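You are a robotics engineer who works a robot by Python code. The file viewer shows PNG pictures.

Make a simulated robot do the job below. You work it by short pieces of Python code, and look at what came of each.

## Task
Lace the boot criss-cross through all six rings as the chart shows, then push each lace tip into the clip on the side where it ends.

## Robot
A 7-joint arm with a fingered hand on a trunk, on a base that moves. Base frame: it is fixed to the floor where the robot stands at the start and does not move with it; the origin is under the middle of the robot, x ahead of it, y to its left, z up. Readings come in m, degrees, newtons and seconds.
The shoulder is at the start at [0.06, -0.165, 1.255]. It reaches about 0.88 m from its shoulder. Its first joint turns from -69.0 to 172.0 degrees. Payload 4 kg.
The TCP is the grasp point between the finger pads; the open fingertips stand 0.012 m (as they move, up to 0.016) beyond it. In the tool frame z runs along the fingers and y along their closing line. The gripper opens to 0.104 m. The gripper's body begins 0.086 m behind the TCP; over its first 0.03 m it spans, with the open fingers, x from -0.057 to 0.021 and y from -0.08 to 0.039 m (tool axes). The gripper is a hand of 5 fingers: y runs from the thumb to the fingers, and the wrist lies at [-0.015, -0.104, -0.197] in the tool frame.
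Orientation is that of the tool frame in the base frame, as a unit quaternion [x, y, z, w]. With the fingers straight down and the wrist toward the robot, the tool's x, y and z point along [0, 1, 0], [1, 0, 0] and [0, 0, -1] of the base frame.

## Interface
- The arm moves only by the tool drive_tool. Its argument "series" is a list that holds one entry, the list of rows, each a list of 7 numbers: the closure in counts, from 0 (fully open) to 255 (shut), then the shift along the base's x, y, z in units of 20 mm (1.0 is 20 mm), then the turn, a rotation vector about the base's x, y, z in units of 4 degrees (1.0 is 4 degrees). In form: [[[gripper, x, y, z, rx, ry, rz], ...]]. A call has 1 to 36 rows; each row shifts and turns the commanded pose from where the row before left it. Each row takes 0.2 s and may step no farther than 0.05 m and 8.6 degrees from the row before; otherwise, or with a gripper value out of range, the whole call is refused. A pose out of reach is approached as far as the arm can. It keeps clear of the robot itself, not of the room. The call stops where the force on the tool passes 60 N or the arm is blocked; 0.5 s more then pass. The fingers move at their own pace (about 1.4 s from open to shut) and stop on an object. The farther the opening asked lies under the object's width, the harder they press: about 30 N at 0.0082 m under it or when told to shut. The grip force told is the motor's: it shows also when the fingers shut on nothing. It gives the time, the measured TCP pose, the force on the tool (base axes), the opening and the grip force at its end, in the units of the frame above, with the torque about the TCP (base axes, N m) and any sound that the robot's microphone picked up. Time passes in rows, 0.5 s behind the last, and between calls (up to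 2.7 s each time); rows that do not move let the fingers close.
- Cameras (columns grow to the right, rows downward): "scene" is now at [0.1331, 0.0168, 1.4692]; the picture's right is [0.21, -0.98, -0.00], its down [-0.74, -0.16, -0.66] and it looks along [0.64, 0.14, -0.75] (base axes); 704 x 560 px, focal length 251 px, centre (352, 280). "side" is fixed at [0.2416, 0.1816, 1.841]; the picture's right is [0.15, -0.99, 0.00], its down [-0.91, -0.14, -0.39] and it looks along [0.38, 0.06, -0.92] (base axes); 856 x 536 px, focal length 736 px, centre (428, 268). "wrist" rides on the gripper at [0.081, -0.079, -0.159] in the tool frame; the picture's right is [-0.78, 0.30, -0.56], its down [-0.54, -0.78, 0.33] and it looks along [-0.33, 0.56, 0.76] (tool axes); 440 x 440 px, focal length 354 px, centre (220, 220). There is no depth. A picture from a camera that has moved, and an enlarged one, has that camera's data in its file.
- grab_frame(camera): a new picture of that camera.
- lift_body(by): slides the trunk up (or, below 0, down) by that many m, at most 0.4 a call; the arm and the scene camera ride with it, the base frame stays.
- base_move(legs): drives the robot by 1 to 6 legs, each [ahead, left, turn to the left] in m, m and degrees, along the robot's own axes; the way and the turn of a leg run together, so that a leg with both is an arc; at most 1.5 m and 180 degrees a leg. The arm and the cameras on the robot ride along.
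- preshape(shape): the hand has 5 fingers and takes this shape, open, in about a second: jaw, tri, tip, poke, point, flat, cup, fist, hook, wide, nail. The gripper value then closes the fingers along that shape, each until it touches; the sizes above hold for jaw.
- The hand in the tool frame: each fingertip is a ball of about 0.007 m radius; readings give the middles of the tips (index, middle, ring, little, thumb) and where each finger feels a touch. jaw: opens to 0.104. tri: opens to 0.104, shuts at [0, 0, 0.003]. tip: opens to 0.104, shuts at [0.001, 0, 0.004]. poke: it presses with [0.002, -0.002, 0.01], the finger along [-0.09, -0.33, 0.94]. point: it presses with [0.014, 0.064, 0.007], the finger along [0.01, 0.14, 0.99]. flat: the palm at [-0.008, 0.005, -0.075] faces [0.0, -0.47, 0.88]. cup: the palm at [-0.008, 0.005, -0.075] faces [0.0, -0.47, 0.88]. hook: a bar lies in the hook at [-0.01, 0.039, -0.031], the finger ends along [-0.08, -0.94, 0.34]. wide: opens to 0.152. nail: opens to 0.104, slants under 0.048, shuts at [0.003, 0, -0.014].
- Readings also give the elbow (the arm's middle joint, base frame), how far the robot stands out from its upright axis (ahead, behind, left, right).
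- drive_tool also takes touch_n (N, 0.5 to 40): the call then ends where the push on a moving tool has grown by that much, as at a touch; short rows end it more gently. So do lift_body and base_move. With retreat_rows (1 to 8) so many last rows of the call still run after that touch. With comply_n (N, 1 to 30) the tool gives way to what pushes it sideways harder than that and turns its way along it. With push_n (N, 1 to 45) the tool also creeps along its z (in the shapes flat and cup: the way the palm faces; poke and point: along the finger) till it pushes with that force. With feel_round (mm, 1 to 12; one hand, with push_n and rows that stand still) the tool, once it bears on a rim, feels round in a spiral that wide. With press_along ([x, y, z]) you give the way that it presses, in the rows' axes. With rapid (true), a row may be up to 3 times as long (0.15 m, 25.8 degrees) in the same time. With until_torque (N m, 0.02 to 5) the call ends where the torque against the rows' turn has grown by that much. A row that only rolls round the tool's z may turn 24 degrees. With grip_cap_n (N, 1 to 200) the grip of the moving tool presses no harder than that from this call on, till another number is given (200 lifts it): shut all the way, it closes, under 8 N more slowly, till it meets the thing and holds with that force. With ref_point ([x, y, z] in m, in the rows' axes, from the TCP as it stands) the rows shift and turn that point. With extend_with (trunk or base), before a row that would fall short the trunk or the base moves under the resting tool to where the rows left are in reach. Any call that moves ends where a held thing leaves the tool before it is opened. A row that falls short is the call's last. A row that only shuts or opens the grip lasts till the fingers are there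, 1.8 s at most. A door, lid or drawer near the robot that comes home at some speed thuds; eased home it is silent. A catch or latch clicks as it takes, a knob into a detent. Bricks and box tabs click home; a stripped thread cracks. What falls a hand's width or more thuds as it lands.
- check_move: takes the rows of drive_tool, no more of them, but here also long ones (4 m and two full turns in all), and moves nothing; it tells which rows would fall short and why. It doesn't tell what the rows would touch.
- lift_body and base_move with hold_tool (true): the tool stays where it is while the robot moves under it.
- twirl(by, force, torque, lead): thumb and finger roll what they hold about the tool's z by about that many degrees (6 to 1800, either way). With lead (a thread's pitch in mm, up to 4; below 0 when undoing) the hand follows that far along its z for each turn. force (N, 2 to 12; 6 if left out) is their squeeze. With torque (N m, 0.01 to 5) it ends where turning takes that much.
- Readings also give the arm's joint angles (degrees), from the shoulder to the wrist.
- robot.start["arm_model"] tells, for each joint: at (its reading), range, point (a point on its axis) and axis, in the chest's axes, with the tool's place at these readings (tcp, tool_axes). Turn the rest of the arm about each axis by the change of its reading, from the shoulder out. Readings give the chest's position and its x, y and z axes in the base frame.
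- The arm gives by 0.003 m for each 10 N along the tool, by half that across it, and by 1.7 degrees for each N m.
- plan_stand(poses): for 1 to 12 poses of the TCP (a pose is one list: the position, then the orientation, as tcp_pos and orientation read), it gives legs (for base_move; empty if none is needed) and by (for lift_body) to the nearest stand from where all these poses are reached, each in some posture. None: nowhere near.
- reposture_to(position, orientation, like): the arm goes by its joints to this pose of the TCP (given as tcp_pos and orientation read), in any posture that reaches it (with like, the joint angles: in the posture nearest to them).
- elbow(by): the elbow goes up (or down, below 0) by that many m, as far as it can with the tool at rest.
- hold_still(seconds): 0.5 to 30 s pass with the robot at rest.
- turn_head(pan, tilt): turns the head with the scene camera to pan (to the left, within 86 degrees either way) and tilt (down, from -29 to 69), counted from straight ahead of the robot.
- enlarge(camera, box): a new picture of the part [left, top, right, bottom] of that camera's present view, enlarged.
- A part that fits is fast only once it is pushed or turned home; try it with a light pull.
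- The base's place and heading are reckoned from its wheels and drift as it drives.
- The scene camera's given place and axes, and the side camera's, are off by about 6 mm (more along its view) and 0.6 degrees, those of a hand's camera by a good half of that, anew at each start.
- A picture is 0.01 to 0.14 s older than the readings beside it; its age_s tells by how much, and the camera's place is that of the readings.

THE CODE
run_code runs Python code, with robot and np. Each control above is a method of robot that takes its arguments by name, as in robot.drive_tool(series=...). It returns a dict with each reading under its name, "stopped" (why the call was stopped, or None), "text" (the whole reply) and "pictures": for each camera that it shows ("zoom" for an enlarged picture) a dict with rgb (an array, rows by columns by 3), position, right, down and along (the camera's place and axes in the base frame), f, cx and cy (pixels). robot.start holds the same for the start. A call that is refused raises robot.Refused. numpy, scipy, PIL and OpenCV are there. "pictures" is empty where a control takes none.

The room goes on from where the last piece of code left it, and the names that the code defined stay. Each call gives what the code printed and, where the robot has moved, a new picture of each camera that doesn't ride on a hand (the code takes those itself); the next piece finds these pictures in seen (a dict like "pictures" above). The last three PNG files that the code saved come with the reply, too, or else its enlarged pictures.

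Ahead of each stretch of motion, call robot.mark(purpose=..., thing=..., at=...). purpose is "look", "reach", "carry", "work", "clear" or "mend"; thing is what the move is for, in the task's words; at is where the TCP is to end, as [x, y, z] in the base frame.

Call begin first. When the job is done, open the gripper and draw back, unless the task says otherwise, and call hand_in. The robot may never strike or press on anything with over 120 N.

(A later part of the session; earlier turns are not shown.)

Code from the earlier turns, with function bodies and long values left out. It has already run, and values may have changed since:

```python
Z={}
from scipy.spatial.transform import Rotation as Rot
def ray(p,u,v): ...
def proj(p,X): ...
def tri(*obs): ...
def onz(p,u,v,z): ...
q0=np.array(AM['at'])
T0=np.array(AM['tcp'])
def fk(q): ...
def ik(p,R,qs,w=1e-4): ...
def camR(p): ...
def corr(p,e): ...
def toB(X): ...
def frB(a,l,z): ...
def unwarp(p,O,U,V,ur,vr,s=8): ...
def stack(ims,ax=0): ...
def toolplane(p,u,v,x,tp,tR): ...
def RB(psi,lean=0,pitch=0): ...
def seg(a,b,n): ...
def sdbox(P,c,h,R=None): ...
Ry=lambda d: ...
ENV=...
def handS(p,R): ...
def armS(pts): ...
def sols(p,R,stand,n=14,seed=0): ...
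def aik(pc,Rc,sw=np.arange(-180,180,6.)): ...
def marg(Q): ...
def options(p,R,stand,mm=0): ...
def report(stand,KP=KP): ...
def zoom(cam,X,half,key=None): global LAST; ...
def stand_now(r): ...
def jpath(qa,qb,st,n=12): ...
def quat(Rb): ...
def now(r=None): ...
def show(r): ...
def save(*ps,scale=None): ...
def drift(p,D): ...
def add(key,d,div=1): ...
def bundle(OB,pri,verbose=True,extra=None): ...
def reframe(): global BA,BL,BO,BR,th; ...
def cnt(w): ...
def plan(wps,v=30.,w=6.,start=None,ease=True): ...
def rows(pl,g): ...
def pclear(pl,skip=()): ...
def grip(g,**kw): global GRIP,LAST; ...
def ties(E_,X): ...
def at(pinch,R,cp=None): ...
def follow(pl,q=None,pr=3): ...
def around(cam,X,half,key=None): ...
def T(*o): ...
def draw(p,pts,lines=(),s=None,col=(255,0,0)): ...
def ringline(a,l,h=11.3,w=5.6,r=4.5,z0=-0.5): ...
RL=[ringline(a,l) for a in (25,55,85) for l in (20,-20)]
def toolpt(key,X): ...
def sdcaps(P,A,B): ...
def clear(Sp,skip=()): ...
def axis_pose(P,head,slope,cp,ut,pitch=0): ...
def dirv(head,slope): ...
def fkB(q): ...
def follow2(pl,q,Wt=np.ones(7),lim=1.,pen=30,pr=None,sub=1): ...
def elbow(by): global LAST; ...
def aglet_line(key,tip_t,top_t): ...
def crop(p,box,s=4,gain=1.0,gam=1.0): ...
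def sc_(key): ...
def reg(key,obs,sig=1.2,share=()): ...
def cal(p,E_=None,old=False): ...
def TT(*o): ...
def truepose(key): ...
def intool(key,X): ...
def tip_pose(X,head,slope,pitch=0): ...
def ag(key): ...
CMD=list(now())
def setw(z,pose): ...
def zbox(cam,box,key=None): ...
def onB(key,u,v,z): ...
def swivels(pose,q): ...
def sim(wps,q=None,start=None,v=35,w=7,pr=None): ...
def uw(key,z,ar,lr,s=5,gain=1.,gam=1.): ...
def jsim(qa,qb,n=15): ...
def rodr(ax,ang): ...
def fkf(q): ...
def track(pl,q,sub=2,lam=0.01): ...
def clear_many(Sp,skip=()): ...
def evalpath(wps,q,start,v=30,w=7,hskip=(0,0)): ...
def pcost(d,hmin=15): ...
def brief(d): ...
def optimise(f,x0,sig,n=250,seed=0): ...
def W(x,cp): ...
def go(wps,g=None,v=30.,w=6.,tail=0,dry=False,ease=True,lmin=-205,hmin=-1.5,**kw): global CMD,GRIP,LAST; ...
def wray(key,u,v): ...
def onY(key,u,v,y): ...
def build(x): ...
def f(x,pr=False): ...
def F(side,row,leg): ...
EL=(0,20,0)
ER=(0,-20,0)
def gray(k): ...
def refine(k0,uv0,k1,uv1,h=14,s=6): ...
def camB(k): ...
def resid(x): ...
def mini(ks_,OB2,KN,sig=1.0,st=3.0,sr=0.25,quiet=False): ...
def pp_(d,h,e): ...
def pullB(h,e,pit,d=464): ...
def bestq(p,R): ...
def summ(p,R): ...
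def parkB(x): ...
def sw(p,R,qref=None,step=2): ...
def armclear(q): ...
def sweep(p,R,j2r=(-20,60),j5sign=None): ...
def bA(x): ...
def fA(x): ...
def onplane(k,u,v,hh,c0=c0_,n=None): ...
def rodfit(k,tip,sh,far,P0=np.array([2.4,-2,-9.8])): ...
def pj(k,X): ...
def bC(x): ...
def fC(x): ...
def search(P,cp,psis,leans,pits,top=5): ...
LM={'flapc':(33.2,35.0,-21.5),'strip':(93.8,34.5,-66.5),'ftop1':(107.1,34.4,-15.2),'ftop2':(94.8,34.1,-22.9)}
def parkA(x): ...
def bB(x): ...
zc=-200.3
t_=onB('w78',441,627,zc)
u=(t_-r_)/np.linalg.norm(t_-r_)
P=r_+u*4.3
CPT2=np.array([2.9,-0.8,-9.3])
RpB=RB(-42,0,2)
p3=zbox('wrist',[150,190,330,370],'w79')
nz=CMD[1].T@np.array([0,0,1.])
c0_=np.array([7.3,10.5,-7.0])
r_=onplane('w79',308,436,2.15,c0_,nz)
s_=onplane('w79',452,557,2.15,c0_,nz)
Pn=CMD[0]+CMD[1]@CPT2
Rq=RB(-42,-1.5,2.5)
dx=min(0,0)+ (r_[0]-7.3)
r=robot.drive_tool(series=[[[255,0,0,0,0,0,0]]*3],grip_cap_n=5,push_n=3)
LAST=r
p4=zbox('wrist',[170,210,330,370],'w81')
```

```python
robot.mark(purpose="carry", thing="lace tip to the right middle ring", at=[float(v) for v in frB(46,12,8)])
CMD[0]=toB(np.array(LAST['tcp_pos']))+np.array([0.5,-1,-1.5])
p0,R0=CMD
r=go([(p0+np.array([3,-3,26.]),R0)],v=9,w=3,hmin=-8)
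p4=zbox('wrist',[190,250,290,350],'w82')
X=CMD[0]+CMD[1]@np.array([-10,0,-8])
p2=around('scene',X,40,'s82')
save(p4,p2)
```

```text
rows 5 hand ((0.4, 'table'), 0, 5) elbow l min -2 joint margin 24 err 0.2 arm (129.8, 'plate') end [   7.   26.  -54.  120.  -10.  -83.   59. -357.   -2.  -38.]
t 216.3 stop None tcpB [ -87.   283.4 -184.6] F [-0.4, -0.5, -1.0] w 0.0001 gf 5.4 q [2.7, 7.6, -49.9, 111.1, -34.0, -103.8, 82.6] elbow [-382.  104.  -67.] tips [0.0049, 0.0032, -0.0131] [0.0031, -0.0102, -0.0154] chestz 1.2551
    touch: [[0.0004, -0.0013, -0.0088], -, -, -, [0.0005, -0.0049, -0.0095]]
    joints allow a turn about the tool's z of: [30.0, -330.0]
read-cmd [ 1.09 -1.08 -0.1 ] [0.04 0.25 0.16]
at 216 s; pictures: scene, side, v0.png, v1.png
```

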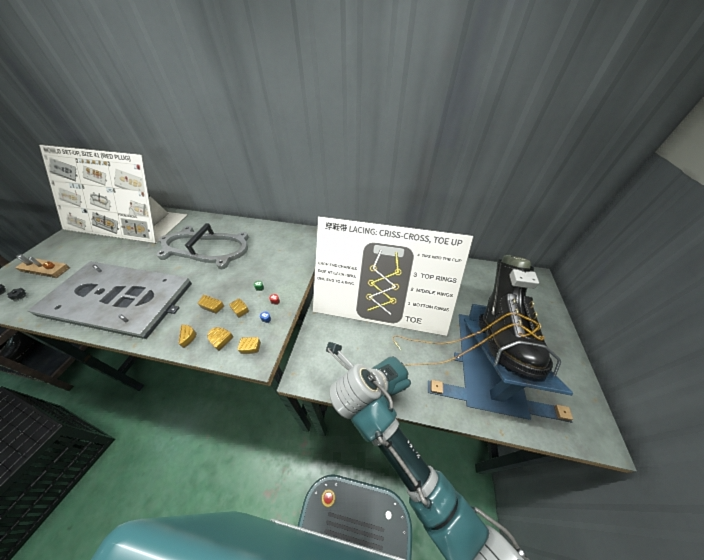

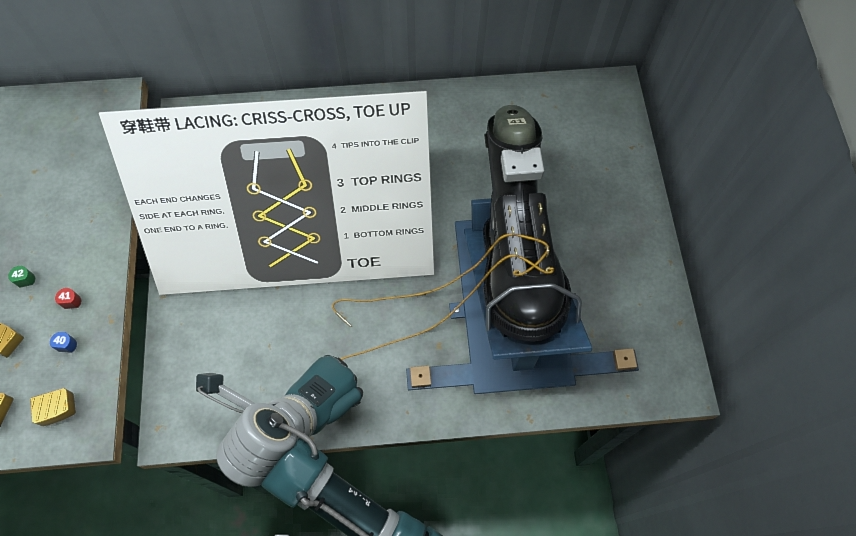

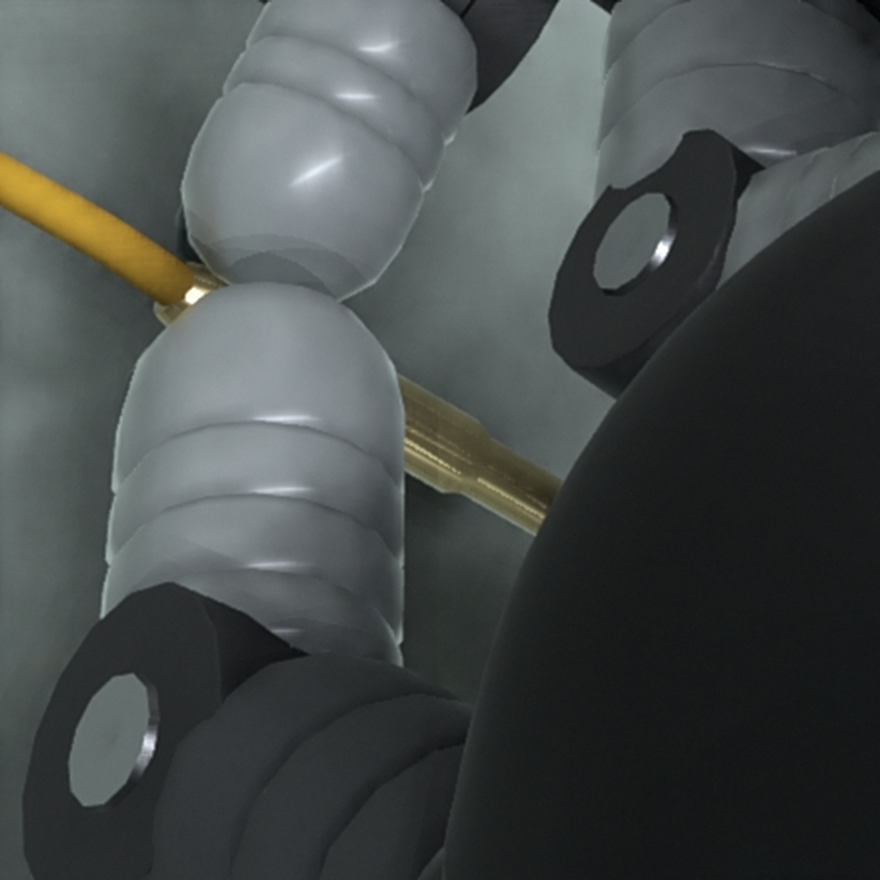

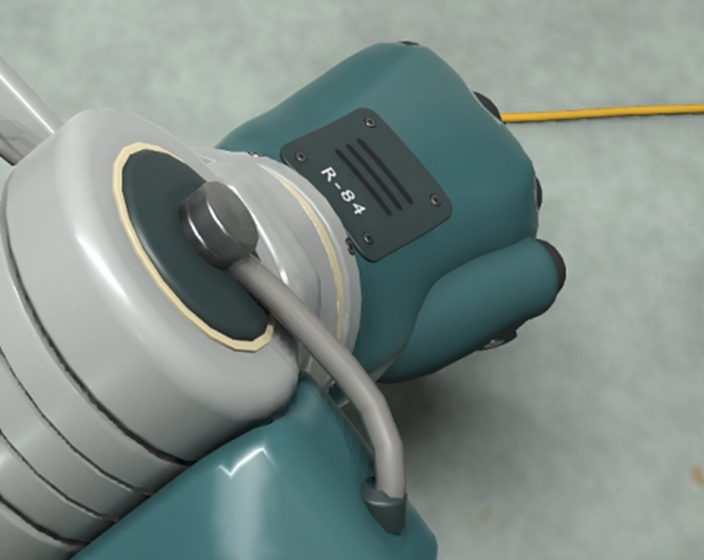

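```python
def rodfit2(k,rear,sh,far,P0=np.array([2.4,-2.5,-9.8]),ys=(-6,-5,-4,-3,-2,-1,0,1)):
    o,dr=wray(k,*rear); _,ds=wray(k,*sh); _,df=wray(k,*far)
    n=np.cross(dr,df); n/=np.linalg.norm(n)
    P=P0-((P0-o)@n)*n
    for y in ys:
        S=o+ds*(y-o[1])/ds[1]; u=(S-P)/np.linalg.norm(S-P)
        s=np.linalg.lstsq(np.stack([dr,-u],1),P-o,rcond=None)[0]; Rr=P+u*s[1]
        print('y',y,'sh',np.round(S,1),'u',np.round(u,3),'rear',np.round(Rr,1),'rear-sh',round(np.linalg.norm(Rr-S),2),'tip',np.round(S+13*u,1))
    print('P',P)
rodfit2('w82',(178,288),(470,458),(548,507))
```

```text
y -6 sh [-10.1  -6.  -17.9] u [-0.817 -0.233 -0.527] rear [ 6.5 -1.3 -7.2] rear-sh 20.25 tip [-20.7  -9.  -24.7]
y -5 sh [-11.4  -5.  -15.8] u [-0.903 -0.168 -0.395] rear [ 6.8 -1.6 -7.9] rear-sh 20.14 tip [-23.1  -7.2 -21. ]
y -4 sh [-12.7  -4.  -13.8] u [-0.962 -0.099 -0.255] rear [ 7.2 -2.  -8.6] rear-sh 20.61 tip [-25.2  -5.3 -17.1]
y -3 sh [-14.   -3.  -11.8] u [-0.992 -0.034 -0.12 ] rear [ 7.5 -2.3 -9.2] rear-sh 21.6 tip [-26.9  -3.4 -13.4]
y -2 sh [-15.3  -2.   -9.8] u [-1.     0.025  0.003] rear [ 7.8 -2.6 -9.8] rear-sh 23.05 tip [-28.3  -1.7  -9.7]
y -1 sh [-16.6  -1.   -7.8] u [-0.991  0.076  0.108] rear [  8.1  -2.9 -10.4] rear-sh 24.86 tip [-29.4  -0.   -6.3]
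y 0 sh [-17.9   0.   -5.7] u [-0.973  0.118  0.197] rear [  8.4  -3.2 -11. ] rear-sh 26.94 tip [-30.5   1.5  -3.2]
y 1 sh [-19.1   1.   -3.7] u [-0.951  0.152  0.27 ] rear [  8.7  -3.4 -11.6] rear-sh 29.24 tip [-31.5   3.   -0.2]
P [ 2.4008 -2.4454 -9.8264]
at 216 s; pictures: none, as the robot has not moved
```

```python
pk=np.array([2.4,-2.45,-9.8]); TIPt=np.array([-27.0,-3.2,-12.8]); UT=(TIPt-pk)/np.linalg.norm(TIPt-pk)
Cr=np.array([55,-20,5.])
def eul(R):
    x=R[:,0]; psi=np.degrees(np.arctan2(x[1],x[0]))-90; lean=np.degrees(np.arcsin(-x[2])); 
    y0=RB(psi,lean,0)[:,1]; z0=RB(psi,lean,0)[:,2]
    sgn=np.sign(RB(0,0,10)[:,1]@RB(0,0,0)[:,2])
    return np.round([psi,lean,sgn*np.degrees(np.arctan2(R[:,1]@z0,R[:,1]@y0))],1)
for d_,h_,s_ in [(-8,-72,20),(-6,-74,18),(0,-75,16),(5,-77,13),(10,-80,9),(14,-84,5),(18,-87,3)]:
    print(d_,h_,s_,end=' ')
    for pi_ in (0,4,8):
        p,R=tip_pose(Cr+d_*dirv(h_,s_),h_,s_,pi_)
        print(eul(R),clear(handS(p,R)),end=' | ')
    print(np.round(p+R@pk,1))
```

```text
-8 -72 20 [ 19.6 -25.8   0.6] (2.4, 'rings') | [ 20.1 -25.7   4.7] (4.3, 'rings') | [ 20.5 -25.6   8.9] (5.2, 'rings') | [44.1 13.6 17.8]
-6 -74 18 [ 17.6 -23.8   0.5] (2.6, 'rings') | [ 18.  -23.7   4.6] (3.2, 'rings') | [ 18.4 -23.6   8.8] (3.8, 'rings') | [45.7 12.5 16. ]
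0 -75 16 [ 16.6 -21.8   0.4] (2.5, 'rings') | [ 17.  -21.7   4.6] (4.8, 'rings') | [ 17.4 -21.6   8.7] (4.8, 'rings') | [47.6  7.4 13.1]
5 -77 13 [ 14.5 -18.8   0.3] (2.6, 'rings') | [ 15.  -18.7   4.5] (1.7, 'rings') | [ 15.4 -18.6   8.6] (1.0, 'rings') | [49.6  3.3 10.5]
10 -80 9 [ 11.5 -14.8   0.2] (-0.5, 'rings') | [ 11.9 -14.7   4.3] (-1.4, 'rings') | [ 12.3 -14.6   8.4] (-2.2, 'rings') | [51.6 -1.   8.1]
14 -84 5 [  7.5 -10.8   0.1] (-2.0, 'rings') | [  7.9 -10.7   4.2] (-3.0, 'rings') | [  8.3 -10.6   8.2] (-3.7, 'rings') | [53.4 -4.6  6.4]
18 -87 3 [ 4.5 -8.8  0.1] (-3.7, 'rings') | [ 4.9 -8.7  4.1] (-4.9, 'rings') | [ 5.3 -8.6  8.2] (-5.7, 'rings') | [54.4 -8.5  5.6]
at 216 s; pictures: none, as the robot has not moved
```

```python
def worst(p,R,n=3):
    S_=handS(p,R); c=[(clear(S_[i:i+1]),i) for i in range(len(S_))]; c.sort(key=lambda t:t[0][0]); return [(i,x) for x,i in c[:n]]
def best_in(C0,d_,hs,ss,pis,dzs=(0,),das=(0,),top=3):
    out=[]
    for h_ in hs:
        for s_ in ss:
            for pi_ in pis:
                for dz in dzs:
                    for da in das:
                        p,R=tip_pose(C0+[da,0,dz]+d_*dirv(h_,s_),h_,s_,pi_)
                        out.append((clear(handS(p,R))[0],h_,s_,pi_,dz,da))
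    out.sort(key=lambda t:-t[0]); return out[:top]
for d_ in (10,14,16,17.5):
    b=best_in(Cr,d_,range(-100,-79,2),(0,4,8,12),(-6,-3,0,3,6),dzs=(0,1.5))
    print(d_,b)
    _,h_,s_,pi_,dz,da=b[0]; p,R=tip_pose(Cr+[da,0,dz]+d_*dirv(h_,s_),h_,s_,pi_); print('    ',eul(R),worst(p,R))
```

```text
10 [(7.0, -98, 8, 6, 1.5, 0), (7.0, -96, 8, 6, 1.5, 0), (6.9, -98, 12, 6, 1.5, 0)]
     [ -5.9 -13.6   6.3] [(23, (7.0, 'rings')), (5, (7.5, 'clip')), (6, (7.5, 'clip'))]
14 [(4.3, -98, 0, 6, 1.5, 0), (4.2, -98, 4, 6, 1.5, 0), (4.1, -98, 8, 6, 1.5, 0)]
     [-5.9 -5.6  6. ] [(1, (4.3, 'rings')), (2, (4.3, 'rings')), (11, (4.7, 'flapR'))]
16 [(2.6, -98, 0, 6, 1.5, 0), (2.5, -98, 4, 6, 1.5, 0), (2.5, -98, 8, 6, 1.5, 0)]
     [-5.9 -5.6  6. ] [(1, (2.6, 'rings')), (2, (2.6, 'rings')), (12, (3.2, 'rings'))]
17.5 [(1.4, -98, 0, 6, 1.5, 0), (1.3, -98, 4, 6, 1.5, 0), (1.3, -92, 12, -6, 1.5, 0)]
     [-5.9 -5.6  6. ] [(1, (1.4, 'rings')), (2, (1.4, 'rings')), (12, (1.8, 'rings'))]
at 216 s; pictures: none, as the robot has not moved
```

```python
INS=[(-6,-76,19,5,0),(0,-80,16,6,0),(5,-87,12,6,0.4),(10,-94,8,6,0.9),(14,-97,5,6,1.2),(17.5,-97,3,6,1.2)]
def ins(i,C0=None):
    C0=Cr if C0 is None else C0
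    d_,h_,s_,pi_,dz=INS[i]; return tip_pose(C0+[0,0,dz]+d_*dirv(h_,s_),h_,s_,pi_)
for i in range(6): print(clear(handS(*ins(i))),end=' ')
pre=ins(0)
q_now=np.array(LAST['joint angles'])
ENV['hangL']=(np.array([40,70,-110.]),np.array([35,25,90.]),None)
def bC(x): return W(x,pk)+[(pre[0]+np.array([-5,24,20.]),pre[1])]
def fC(x):
    d=evalpath(bC(x),q_now,CMD,v=28,w=6,hskip=(2,2))
    xx=x.reshape(2,6)
    return pcost(d,hmin=15)+max(0,-d['el']-175)*4+max(0,25-d['arm'])*3+max(0,12-d['m'])*6+0.5*np.abs(xx[:,4:]-[[-5,3],[-18,5]]).sum()+3*max(0,xx[1,0]-36)+3*max(0,75-xx[1,1])
x0=np.array([-45,230,-70,-20,-5,3, 30,95,45,8,-18,5.])
d=evalpath(bC(x0),q_now,CMD,v=28,w=6,hskip=(2,2)); print(brief(d),fC(x0))
res=optimise(fC,x0,np.array([20,20,25,8,6,6]*2,float),n=250,seed=1)
print(np.round(res[0].reshape(2,6)),res[1])
d=evalpath(bC(res[0]),q_now,CMD,v=28,w=6,hskip=(2,2)); print(brief(d)); print(np.round(d['o'][::2]))
```

```text
(4.0, 'rings') (5.3, 'rings') (6.6, 'rings') (5.9, 'rings') (4.1, 'rings') (0.9, 'rings') {'hand': 31.0, 'arm': 89.0, 'el': -164.0, 'm': 14.0, 'err': 0.0, 'step': 12.0, 'L': 509.0, 'q': [30.0, 59.0, -22.0, 88.0, 113.0, -73.0, -46.0], 'elb': [-304.0, -157.0, 125.0], 'n': 15} 508.7767853481423
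[[-60. 235. -96. -30.  -4.   2.]
 [ 18.  95.  29.   1. -17.   4.]] 490.8536630261562
{'hand': 15.0, 'arm': 92.0, 'el': -174.0, 'm': 13.0, 'err': 0.0, 'step': 13.0, 'L': 489.0, 'q': [30.0, 59.0, -22.0, 88.0, 113.0, -73.0, -46.0], 'elb': [-304.0, -157.0, 125.0], 'n': 15}
[[   7.   27.  -52.  122.   -8.  -82.   56. -359.   -7.  -36.   22.    0.]
 [  11.   33.  -48.  128.    3.  -81.   50. -343.  -42.  -14.   16.    0.]
 [  14.   42.  -41.  131.   19.  -76.   43. -332.  -86.   22.   13.    0.]
 [  18.   53.  -34.  130.   39.  -65.   32. -330. -132.   72.   14.    0.]
 [  21.   62.  -30.  124.   63.  -55.   15. -334. -163.  120.   20.    0.]
 [  24.   66.  -26.  114.   87.  -53.   -9. -336. -174.  143.   30.    0.]
 [  26.   63.  -23.  100.  106.  -62.  -34. -323. -167.  134.   44.    0.]
 [  30.   59.  -22.   88.  113.  -73.  -46. -304. -157.  125.   42.    0.]]
at 216 s; pictures: none, as the robot has not moved
```

```python
am=robot.start['arm_model']; print(am.keys() if hasattr(am,'keys') else am)
print(am['tool_axes'], T0, am['tcp'], q0)
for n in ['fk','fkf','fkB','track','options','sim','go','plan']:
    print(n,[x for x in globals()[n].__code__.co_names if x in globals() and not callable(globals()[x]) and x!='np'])
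```

```text
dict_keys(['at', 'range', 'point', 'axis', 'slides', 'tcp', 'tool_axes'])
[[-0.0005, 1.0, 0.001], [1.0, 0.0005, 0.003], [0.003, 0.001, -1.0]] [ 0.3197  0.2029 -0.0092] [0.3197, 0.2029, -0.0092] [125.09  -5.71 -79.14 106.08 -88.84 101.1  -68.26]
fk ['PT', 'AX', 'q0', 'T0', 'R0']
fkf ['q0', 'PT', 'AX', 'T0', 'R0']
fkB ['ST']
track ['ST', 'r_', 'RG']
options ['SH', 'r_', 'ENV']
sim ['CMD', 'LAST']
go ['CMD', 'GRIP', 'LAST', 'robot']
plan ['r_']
at 216 s; pictures: none, as the robot has not moved
```

```python
R0=np.array(am['tool_axes']).T.copy(); R0_KEEP=R0.copy()
import types
def names_of(code):
    s=set(code.co_names)
    for c in code.co_consts:
        if isinstance(c,types.CodeType): s|=names_of(c)
    return s
used={}
for n,fn in list(globals().items()):
    if isinstance(fn,types.FunctionType):
        for x in names_of(fn.__code__):
            if x in globals() and not callable(globals()[x]) and not isinstance(globals()[x],types.ModuleType): used.setdefault(x,[]).append(n)
for x,v in used.items(): print(x,v[:8])
p,R,_=fkB(q_now); print(p,toB(np.array(LAST['tcp_pos'])),np.degrees(Rot.from_matrix(R@CMD[1].T).as_rotvec()))
```

```text
q0 ['fk', 'fkf']
T0 ['fk', 'fkf']
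AX ['fk', 'fkf']
R0 ['fk', 'fkf']
PT ['fk', 'fkf']
RG ['ik', 'sols', 'marg', 'track', 'summ']
x ['ik', 'bundle', 'reg', 'mini']
r_ ['ik', 'bundle', 'armS', 'options', 'plan', 'follow2', 'reg', 'track']
Z ['bundle', 'T', 'zoom', 'zbox', 'ties', 'toolpt', 'wray', 'aglet_line']
EP0 ['bundle', 'T']
BO ['toB', 'frB', 'reframe']
BR ['toB', 'frB', 'quat', 'now', 'zbox', 'cal', 'reframe', 'rows']
E ['T', 'zoom', '_cal']
RDEF ['RB']
RA_ ['clear']
ENV ['clear', 'options', 'clear_many']
RB_ ['clear']
HS ['handS']
c_ ['handS', 'aik', 'evalpath']
EV ['aik']
D4 ['aik']
Rt0 ['aik']
i0 ['aik']
SH ['aik', 'options']
WT ['aik']
FV ['aik']
q4s ['aik']
robot ['zoom', 'zbox', 'go', 'grip', 'around', 'elbow']
BA ['stand_now', 'reframe', 'uw']
BL ['stand_now', 'reframe', 'uw']
LAST ['now', 'go', 'grip', 'follow', 'elbow', 'sim']
SCN ['zbox']
CMD ['zbox', 'go', 'sim', 'fA', 'fC']
OB ['add']
PX ['reframe']
th ['reframe']
UP ['reframe']
GRIP ['go', 'grip']
TIE ['ties']
CP ['at']
ST ['follow', 'fkB', 'follow2', 'swivels', 'track', 'bestq', 'summ', 'sw']
CAM ['around']
TIPt ['tip_pose', 'ag']
DL ['tip_pose']
UT ['tip_pose']
TOPt ['ag']
HRm ['setw']
HPm ['setw']
hovB ['build', 'bB']
CPB ['build']
names ['resid']
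CB ['resid']
ks_ ['resid']
OB2 ['resid']
KN ['resid']
RING ['pp_']
pk ['pullB', 'parkB', 'bA', 'bC', 'parkA', 'bB']
pit ['parkB']
e ['parkB']
h ['parkB']
hovA ['bA']
q_now ['fA', 'fC']
nz ['onplane']
pre ['bC']
CPT ['bB']
PB ['bB']
INS ['ins']
Cr ['ins']
[ -84.3799  283.877  -183.6643] [ -87.0246  283.4464 -184.6477] [-0.1415 -0.0178 -0.034 ]
at 216 s; pictures: none, as the robot has not moved
```

```python
d=evalpath(bC(x0),q_now,CMD,v=28,w=6,hskip=(2,2)); print(brief(d),fC(x0)); print(np.round(d['o'][::2]))
d=evalpath(bC(x0)+[ins(i) for i in range(6)],q_now,CMD,v=28,w=6,hskip=(2,2)); print(brief(d))
```

```text
{'hand': 31.0, 'arm': 105.0, 'el': -109.0, 'm': 10.0, 'err': 0.0, 'step': 10.0, 'L': 509.0, 'q': [14.0, 45.0, 5.0, 107.0, 73.0, -77.0, 6.0], 'elb': [-333.0, -109.0, 44.0], 'n': 15} 518.3017391714936
[[   3.    9.  -50.  114.  -33. -104.   80. -379.   94.  -66.   11.    0.]
 [   6.   14.  -46.  123.  -25. -103.   71. -362.   62.  -59.   12.    0.]
 [   9.   20.  -40.  130.  -12. -101.   62. -344.   25.  -45.   14.    0.]
 [  12.   27.  -29.  133.    5.  -96.   54. -330.  -15.  -26.   11.    0.]
 [  15.   34.  -17.  132.   26.  -91.   45. -319.  -53.   -0.   12.    0.]
 [  16.   40.   -7.  126.   45.  -84.   33. -319.  -85.   25.   18.    0.]
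 [  15.   44.    1.  115.   63.  -78.   17. -329. -104.   39.   29.    0.]
 [  14.   45.    5.  107.   73.  -77.    6. -333. -109.   44.   37.    0.]]
{'hand': 7.0, 'arm': 98.0, 'el': -110.0, 'm': 10.0, 'err': 0.0, 'step': 10.0, 'L': 624.0, 'q': [10.0, 45.0, 2.0, 114.0, 42.0, -75.0, 24.0], 'elb': [-349.0, -109.0, 39.0], 'n': 21}
at 216 s; pictures: none, as the robot has not moved
```

```python
r=go(bC(x0),v=26,w=6,tail=1)
q_now=np.array(LAST['joint angles']); print(armclear(q_now))
p4=zbox('wrist',[130,170,370,410],'w83')
p2=around('scene',np.array([40,25,10.]),60,'s83')
p3=around('side',np.array([40,25,10.]),70,'d83')
save(p4,p2,p3)
```

```text
rows 17 hand ((20.8, 'rings'), 15, 16) elbow l min -109 joint margin 10 err 0.2 arm (103.3, 'toe') end [  14.   45.    5.  107.   73.  -77.    6. -333. -109.   44.]
t 220.1 stop None tcpB [45.1 38.1 27.4] F [-1.1, 0.0, 0.5] w 0.0001 gf 5.3 q [14.6, 44.5, 5.2, 107.0, 71.9, -77.6, 6.3] elbow [-331. -107.   44.] tips [0.0049, 0.0032, -0.0131] [0.0031, -0.0102, -0.0154] chestz 1.2548
    touch: [[-0.0005, -0.0004, -0.0098], -, -, -, [0.0007, -0.0049, -0.0096]]
    joints allow a turn about the tool's z of: [170.0, -170.0]
read-cmd [ 0.47 -1.17  0.42] [-0.28 -0.14 -0.29]
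(102.9, 'toe')
at 220 s; pictures: scene, side, v0.png, v1.png, v2.png
```

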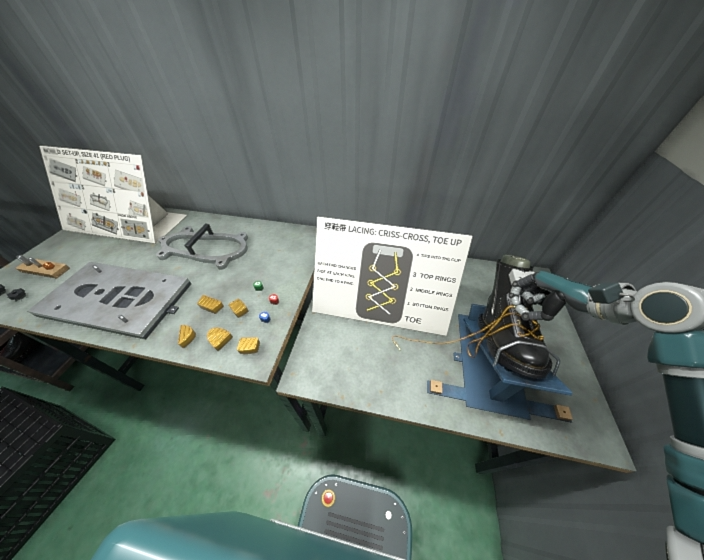

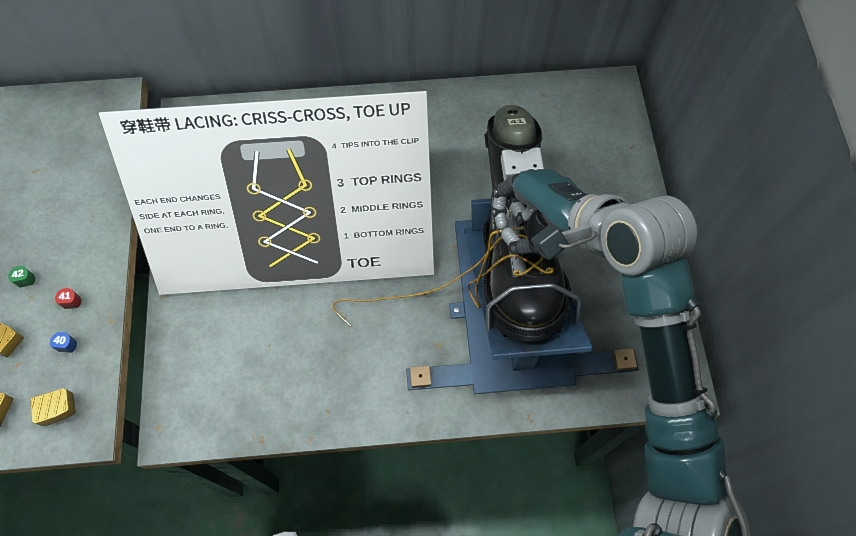

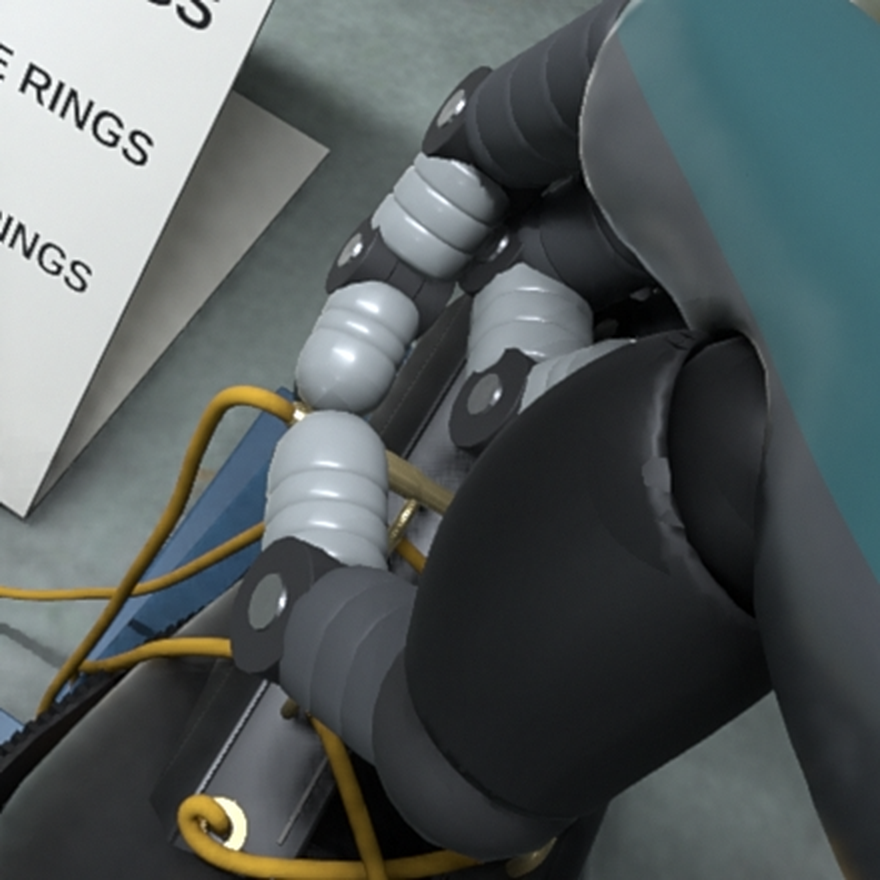

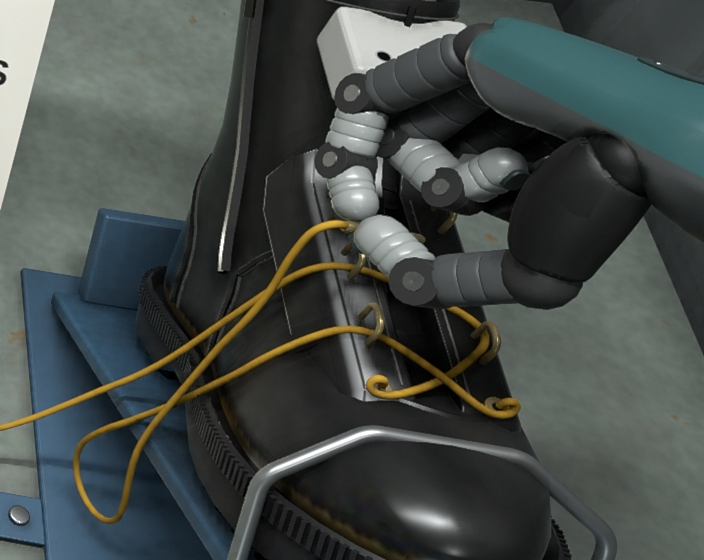

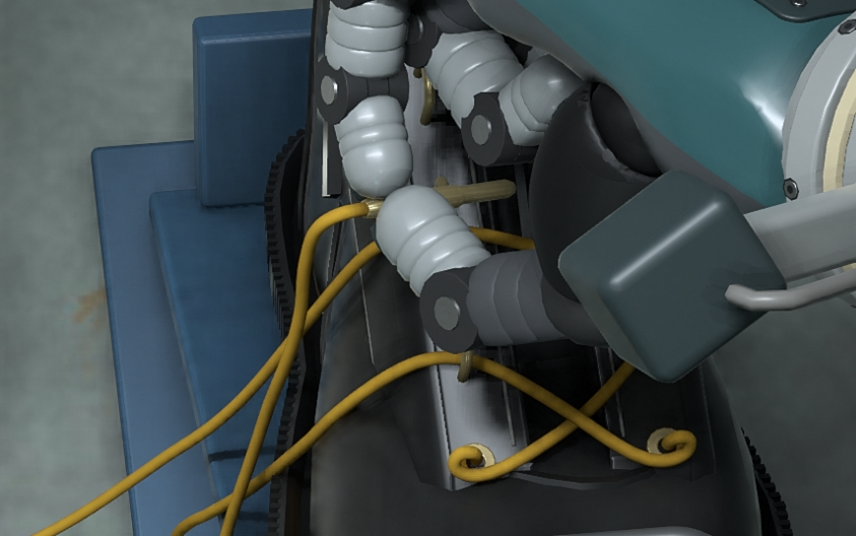

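```python
p2=around('scene',np.array([40,15,15.]),36,'s83b')
p3=around('side',np.array([40,10,15.]),45,'d83b')
save(p2,p3)
pc,Rc=CMD; print(pc+Rc@TIPt,pc+Rc@pk)
```

```text
[48.6276  9.5046 26.9534] [41.8654 36.6259 36.5779]
at 221 s; pictures: v0.png, v1.png
```

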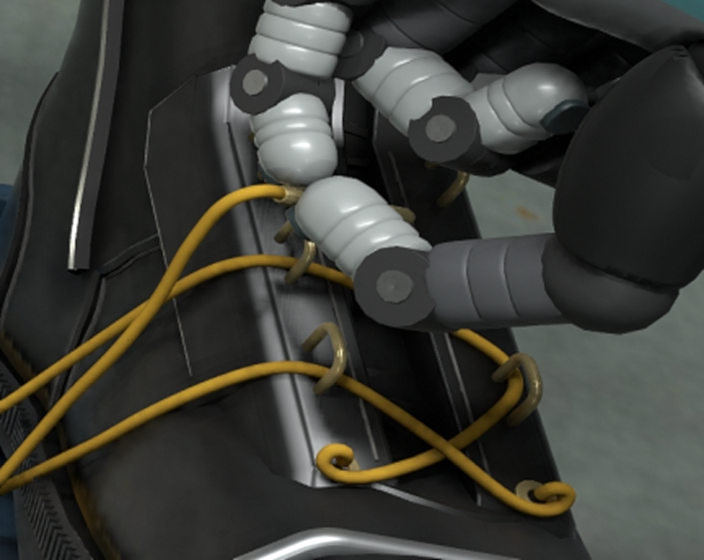

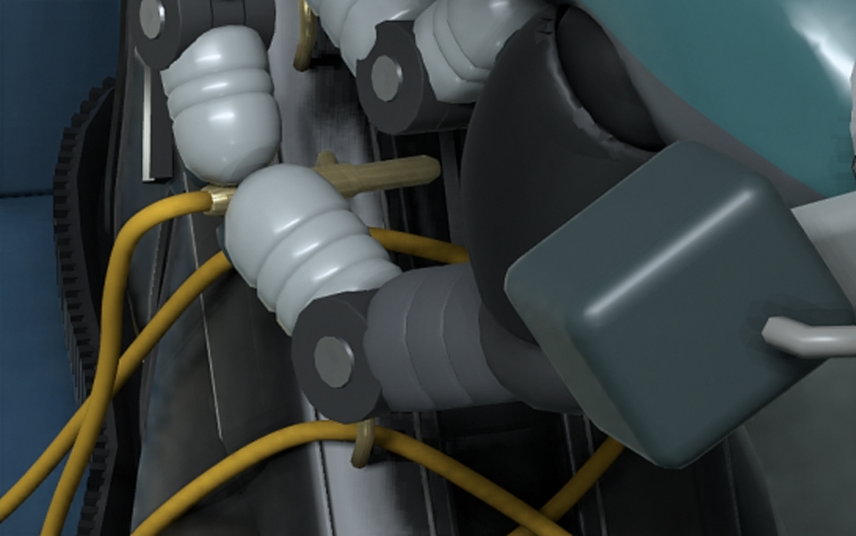

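```python
reg('s83b',[(F('L',1,'f'),(321,389)),(F('L',1,'b'),(309,346)),(F('L',2,'f'),(292,279)),(F('L',2,'b'),(280,238)),(F('R',1,'f'),(513,420)),(F('R',3,'f'),(443,203)),(EL,(341,460)),(ER,(535,494))])
try:
    reg('d83',[(F('L',1,'f'),(464,378)),(EL,(479,457)),(ER,(663,441)),(F('L',3,'f'),(426,121))])
    X,e_=TT(('s83b',414,217),('d83',515,188)); print('tip',X,e_)
    X2,e_=TT(('s83b',281,193),('d83',366,209)); print('rear',X2,e_,np.linalg.norm(X-X2))
    u=(X-X2)/np.linalg.norm(X-X2); print('u boot',u,'u tool',Rc.T@u, 'head',np.degrees(np.arctan2(u[1],u[0])),'slope',np.degrees(np.arcsin(-u[2])))
except Exception as ex: print('side',repr(ex))
reg('w83',[(F('L',1,'f'),(288,712)),(EL,(222,823)),(LM['flapc'],(238,715))][:2])
X3,e_=TT(('s83b',281,193),('w83',294,411)); print('rear',X3,e_,intool('w83',X3))
print('CMD rear',pc+Rc@np.array([7.5,-2.3,-9.2]))
```

```text
s83b shift [-1.07  1.93  0.29] res [-0.7 -0.9  0.1  0.1 -1.1 -1.1  0.4  0.6 -1.3 -1.  -1.2 -1.2  0.5  2.5  2.8  0.9]
d83 shift [-1.24  0.64  1.62] res [-0.7 -3.3 -2.8  1.9  3.7  2.5 -0.3 -1.1]
tip [46.7  9.3 31.1] [0.0001, 0.0001]
rear [40.9 41.7 39.1] [0.0002, 0.0002] 33.87329331494061
u boot [ 0.1712 -0.9565 -0.2362] u tool [-0.9768 -0.0822 -0.1979] head -79.85084820103174 slope 13.660851515907154
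w83 shift [0.67 0.13 0.76] res [ 1.2 -2.4 -1.   1.9]
rear [41.6 41.6 38.8] [0.0003, 0.0003] [ 7.4791 -2.0762 -9.0371]
CMD rear [40.7101 41.3693 38.1773]
at 221 s; pictures: none, as the robot has not moved
```

```python
TIPt=np.array([-25.9,-4.5,-15.5]); UT=(TIPt-pk)/np.linalg.norm(TIPt-pk)
CMD[0]=CMD[0]+Z['w83']['dl']*0.7
for d_ in (14,17.5):
    b=best_in(Cr,d_,range(-104,-85,2),(-4,0,4,8),(-3,0,3,6,9),dzs=(0.5,1.5),top=4)
    print(d_,b)
    _,h_,s_,pi_,dz,da=b[0]; p,R=tip_pose(Cr+[da,0,dz]+d_*dirv(h_,s_),h_,s_,pi_); print('    ',eul(R),worst(p,R),p+R@pk)
INS=[(-6,-77,17,5,0),(0,-81,14,6,0),(5,-88,10,6,0.4),(10,-95,6,6,0.9),(14,-98,3,6,1.2),(17.5,-99,1,6,1.2)]
for i in range(6): print(eul(ins(i)[1]),clear(handS(*ins(i))),np.round(ins(i)[0]+ins(i)[1]@pk,1))
```

```text
14 [(3.4, -102, 8, 9, 1.5, 0), (3.4, -100, -4, 6, 1.5, 0), (3.2, -102, 4, 9, 1.5, 0), (3.0, -104, 8, 9, 1.5, 0)]
     [ -6.  -18.6  10. ] [(12, (3.4, 'rings')), (13, (3.4, 'rings')), (1, (3.7, 'rings'))] [58.0762 -5.5277  8.5794]
17.5 [(1.0, -104, 8, 9, 1.5, 0), (0.9, -102, -4, 9, 1.5, 0), (0.7, -104, 4, 9, 1.5, 0), (0.6, -102, 0, 9, 1.5, 0)]
     [ -8.  -18.6  10. ] [(1, (1.0, 'rings')), (2, (1.0, 'rings')), (12, (1.1, 'rings'))] [57.7409 -9.0069  8.0923]
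[ 18.6 -27.9   6.7] (3.0, 'rings') [47.5 12.6 15.2]
[ 14.7 -24.8   7.5] (4.7, 'rings') [50.6  7.7 12. ]
[  7.5 -20.9   7.1] (4.0, 'rings') [54.2  3.6  9.6]
[  0.4 -16.9   6.7] (3.4, 'rings') [56.6 -1.2  7.9]
[ -2.7 -13.9   6.4] (1.6, 'rings') [57.1 -5.2  7. ]
[ -3.7 -11.9   6.2] (-1.0, 'rings') [56.8 -8.7  6.4]
at 221 s; pictures: none, as the robot has not moved
```

```python
INS=[(-6,-78,18,5,0),(0,-82,14,6,0.2),(5,-89,10,7,0.6),(10,-97,7,8,1.1),(14,-101,5,9,1.5),(17.3,-102.5,4,9,1.5)]
for i in range(6): print(eul(ins(i)[1]),clear(handS(*ins(i))),np.round(ins(i)[0]+ins(i)[1]@pk,1))
pre=ins(0)
r=go([(pre[0]+np.array([-3,9,9.]),pre[1]),pre],v=7,w=3,tail=1)
p4=zbox('wrist',[130,190,350,410],'w84')
p2=around('scene',np.array([50,0,8.]),32,'s84')
p3=around('side',np.array([50,-5,8.]),42,'d84')
save(draw(Z['w84'],[],RL),p2,p3)
```

```text
[ 17.7 -28.9   6.9] (3.6, 'rings') [48.1 12.5 15.8]
[ 13.7 -24.8   7.5] (5.1, 'rings') [51.1  7.8 12.2]
[  6.7 -20.8   8.1] (4.6, 'rings') [54.6  3.6  9.8]
[ -1.2 -17.7   8.8] (4.4, 'flapR') [57.3 -1.3  8.4]
[ -5.1 -15.6   9.7] (3.0, 'rings') [57.8 -5.4  7.8]
[ -6.6 -14.6   9.6] (0.8, 'rings') [57.5 -8.7  7.3]
rows 8 hand ((3.6, 'rings'), 6, 7) elbow l min -107 joint margin 37 err 0.0 arm (88.5, 'toe') end [  13.   43.    8.   99.   78.  -77.   -2. -335. -103.   37.]
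t 223.2 stop None tcpB [50.9 15.6  4.9] F [-0.1, 0.7, 0.7] w 0.0001 gf 5.3 q [13.3, 43.4, 7.5, 99.4, 77.1, -76.3, -1.3] elbow [-339. -103.   38.] tips [0.0049, 0.0052, -0.0123] [0.0023, -0.0102, -0.0161] chestz 1.2548
    touch: [[0.0, -0.0009, -0.0076], -, -, -, [0.0001, -0.005, -0.0089]]
    joints allow a turn about the tool's z of: [180.0, -150.0]
read-cmd [ 0.09 -0.32 -1.52] [-0.38  0.21 -0.48]
at 223 s; pictures: scene, side, v0.png, v1.png, v2.png
```

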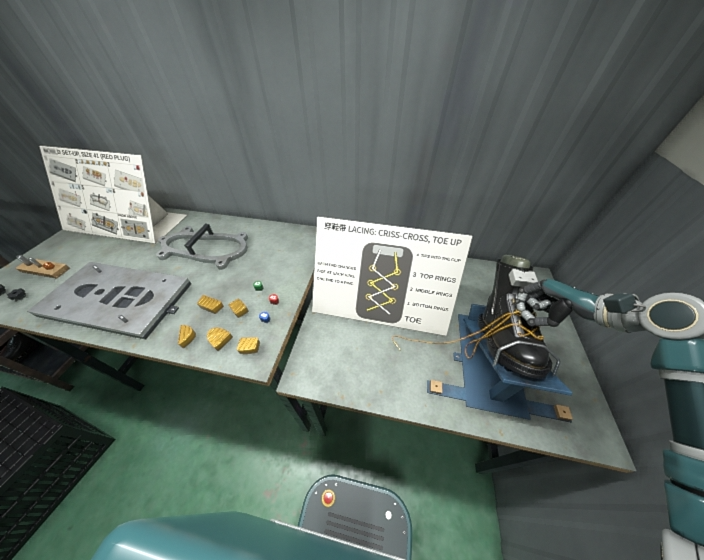

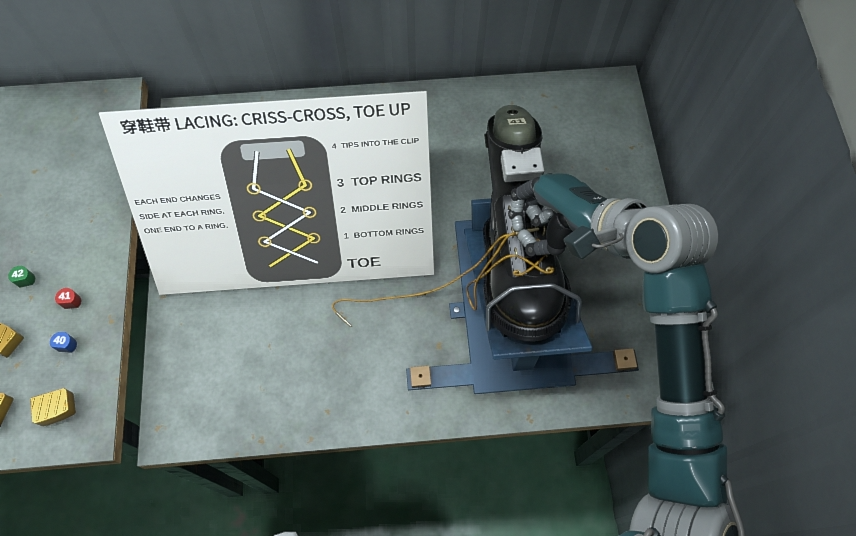

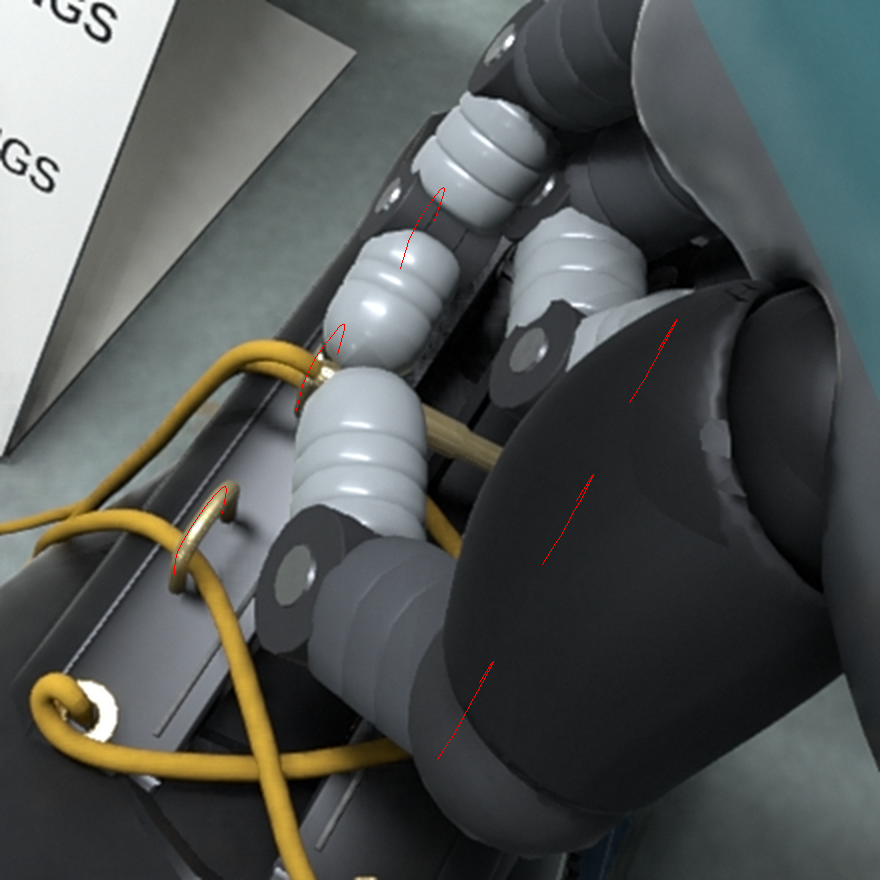

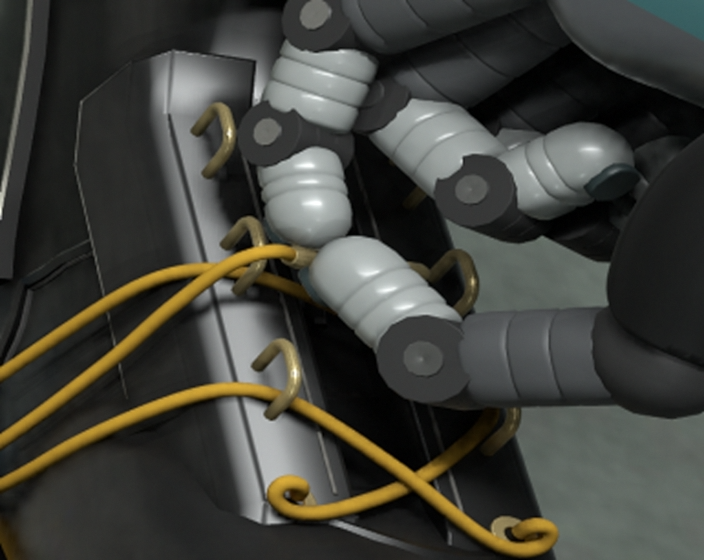

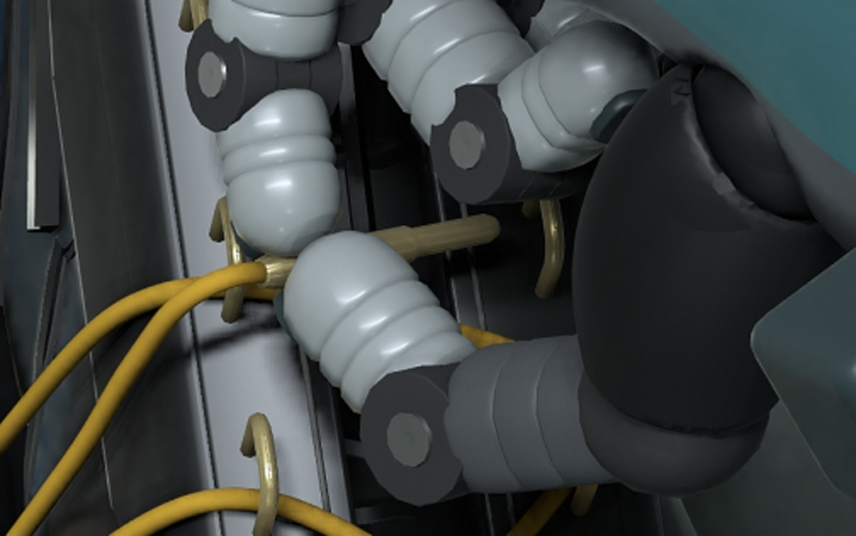

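```python
reg('d84',[(F('R',2,'f'),(542,293)),(F('R',2,'b'),(530,213)),(F('L',2,'f'),(229,317)),(F('L',2,'b'),(218,238)),(F('L',1,'b'),(249,452)),(F('L',3,'f'),(188,28))])
reg('s84',[(F('L',1,'f'),(270,414)),(F('L',1,'b'),(257,366)),(F('L',2,'f'),(239,290)),(F('L',2,'b'),(227,247)),(F('L',3,'f'),(209,174)),(F('L',3,'b'),(197,133)),(F('R',1,'f'),(490,450)),(F('R',3,'f'),(410,203)),(EL,(296,492)),(ER,(513,531))])
reg('w84',[(F('L',1,'f'),(178,586)),(F('L',1,'b'),(228,515)),(EL,(88,711))])
X,e_=TT(('s84',430,273),('d84',500,226)); print('tip',X,e_)
X2,e_=TT(('s84',288,256),('d84',262,275),('w84',317,369)); print('rear',X2,e_,np.linalg.norm(X-X2))
pc,Rc=CMD; print('CMD tip',pc+Rc@TIPt,'rear',pc+Rc@np.array([7.5,-2.1,-9.1]))
for z in (5,7,9): print(z,onB('d84',500,226,z),onB('s84',430,273,z))
```

```text
d84 shift [  5.59  -2.81 -15.45] res [  2.4 -13.    1.1 -13.5  -3.  -11.9  -3.9 -13.7  -2.7  -9.7   6.4  62.5]
s84 shift [-1.07  1.94  0.55] res [ 1.7 -1.   2.1 -0.2 -0.3 -0.8  0.  -1.9 -1.  -0.5 -0.  -0.7 -3.4 -2.3 -1.9  0.8 -0.5  4.5  2.8  1.9]
w84 shift [-0.27  0.83  0.37] res [ 1.5 -2.2  0.1  1.5 -1.8  0.5]
tip [ 53.1 -13.3   9.2] [0.0004, 0.0004]
rear [46.4 18.5 16.5] [0.0004, 0.0012, 0.001] 33.30795700729782
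CMD tip [ 53.8136 -14.4184   6.8541] rear [47.0513 17.1903 17.6914]
5 [ 54.7 -14.4   5. ] [ 57.  -16.1   5. ]
7 [ 53.8 -14.    7. ] [ 55.4 -14.7   7. ]
9 [ 52.8 -13.5   9. ] [ 53.7 -13.3   9. ]
at 223 s; pictures: none, as the robot has not moved
```

```python
Z['d84'].pop('dl',None)
p3=around('side',np.array([50,-5,8.]),42,'d84b')
reg('d84b',[(F('R',2,'f'),(542,293)),(F('R',2,'b'),(530,213)),(F('L',2,'f'),(229,317)),(F('L',2,'b'),(218,238)),(F('L',1,'b'),(249,452))])
X,e_=TT(('s84',430,273),('d84b',500,226)); print('tip',X,e_)
X2,e_=TT(('s84',288,256),('d84b',262,275),('w84',317,369)); print('rear',X2,e_,np.linalg.norm(X-X2))
for z in (5,7,9): print(z,onB('d84b',500,226,z),onB('s84',430,273,z))
save(crop(Z['s84'],[380,230,500,330],s=7,gain=1.3,gam=0.7))
```

```text
d84b shift [ 0.21  0.04 -0.07] res [ 0.4 -0.5 -0.8  0.3  0.4  0.2 -0.3 -0.2  0.3  0.1]
tip [ 55.4 -14.5   7.2] [0.0002, 0.0002]
rear [47.2 18.5 16.1] [0.0005, 0.0004, 0.0006] 35.148968690418215
5 [ 56.6 -14.8   5. ] [ 57.  -16.1   5. ]
7 [ 55.6 -14.4   7. ] [ 55.4 -14.7   7. ]
9 [ 54.7 -14.    9. ] [ 53.7 -13.3   9. ]
at 223 s; pictures: v0.png
```

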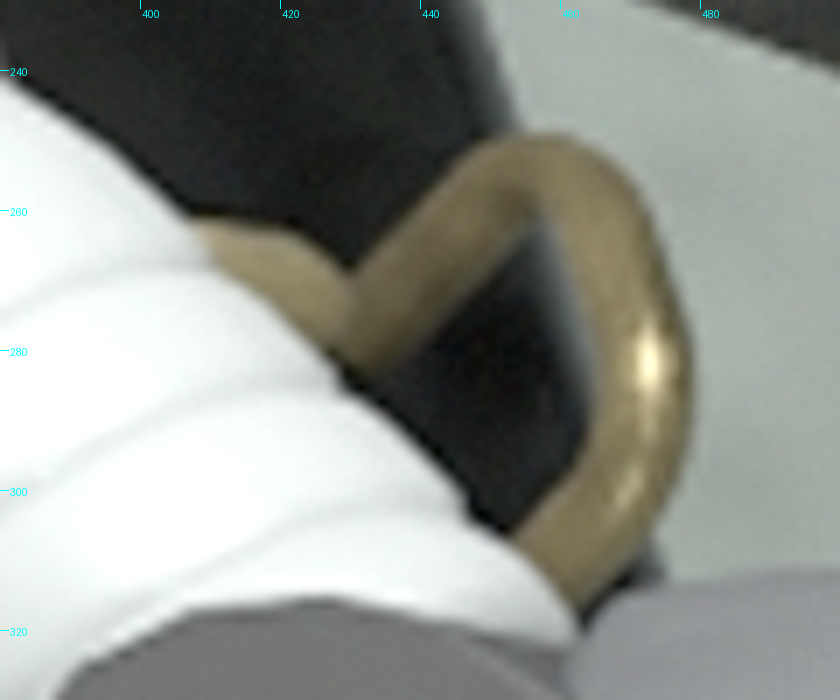

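```python
CMD[0]=CMD[0]+np.array([0,0.9,-0.6])
pc,Rc=CMD
TIPt=Rc.T@(np.array([55.5,-14.0,6.9])-pc); print(TIPt)
UT=(TIPt-pk)/np.linalg.norm(TIPt-pk); print(UT,np.linalg.norm(TIPt-pk))
for d_ in (5,10,17.5):
    for h_ in (-82,-86,-90,-94,-98,-102):
        b=best_in(Cr,d_,[h_],(2,6,10),(0,3,6,9),dzs=(0.5,1.2),top=1); print(d_,b[0],end=' | ')
    print()
```

```text
[-26.4374  -2.9261 -16.3528]
[-0.975  -0.0161 -0.2216] 29.57632393914516
5 (4.1, -82, 2, 3, 1.2, 0) | 5 (6.0, -86, 2, 3, 1.2, 0) | 5 (6.3, -90, 6, 6, 1.2, 0) | 5 (6.3, -94, 6, 6, 1.2, 0) | 5 (6.2, -98, 6, 6, 1.2, 0) | 5 (5.2, -102, 10, 3, 1.2, 0) | 
10 (0.2, -82, 2, 0, 1.2, 0) | 10 (2.1, -86, 2, 0, 1.2, 0) | 10 (3.6, -90, 2, 3, 1.2, 0) | 10 (4.5, -94, 2, 6, 1.2, 0) | 10 (4.4, -98, 2, 6, 1.2, 0) | 10 (4.4, -102, 2, 6, 1.2, 0) | 
17.5 (-4.2, -82, 10, 0, 1.2, 0) | 17.5 (-3.8, -86, 2, 0, 1.2, 0) | 17.5 (-2.3, -90, 2, 0, 1.2, 0) | 17.5 (-0.5, -94, 2, 0, 1.2, 0) | 17.5 (0.4, -98, 2, 9, 1.2, 0) | 17.5 (0.6, -102, 10, 9, 1.2, 0) |
at 223 s; pictures: none, as the robot has not moved
```

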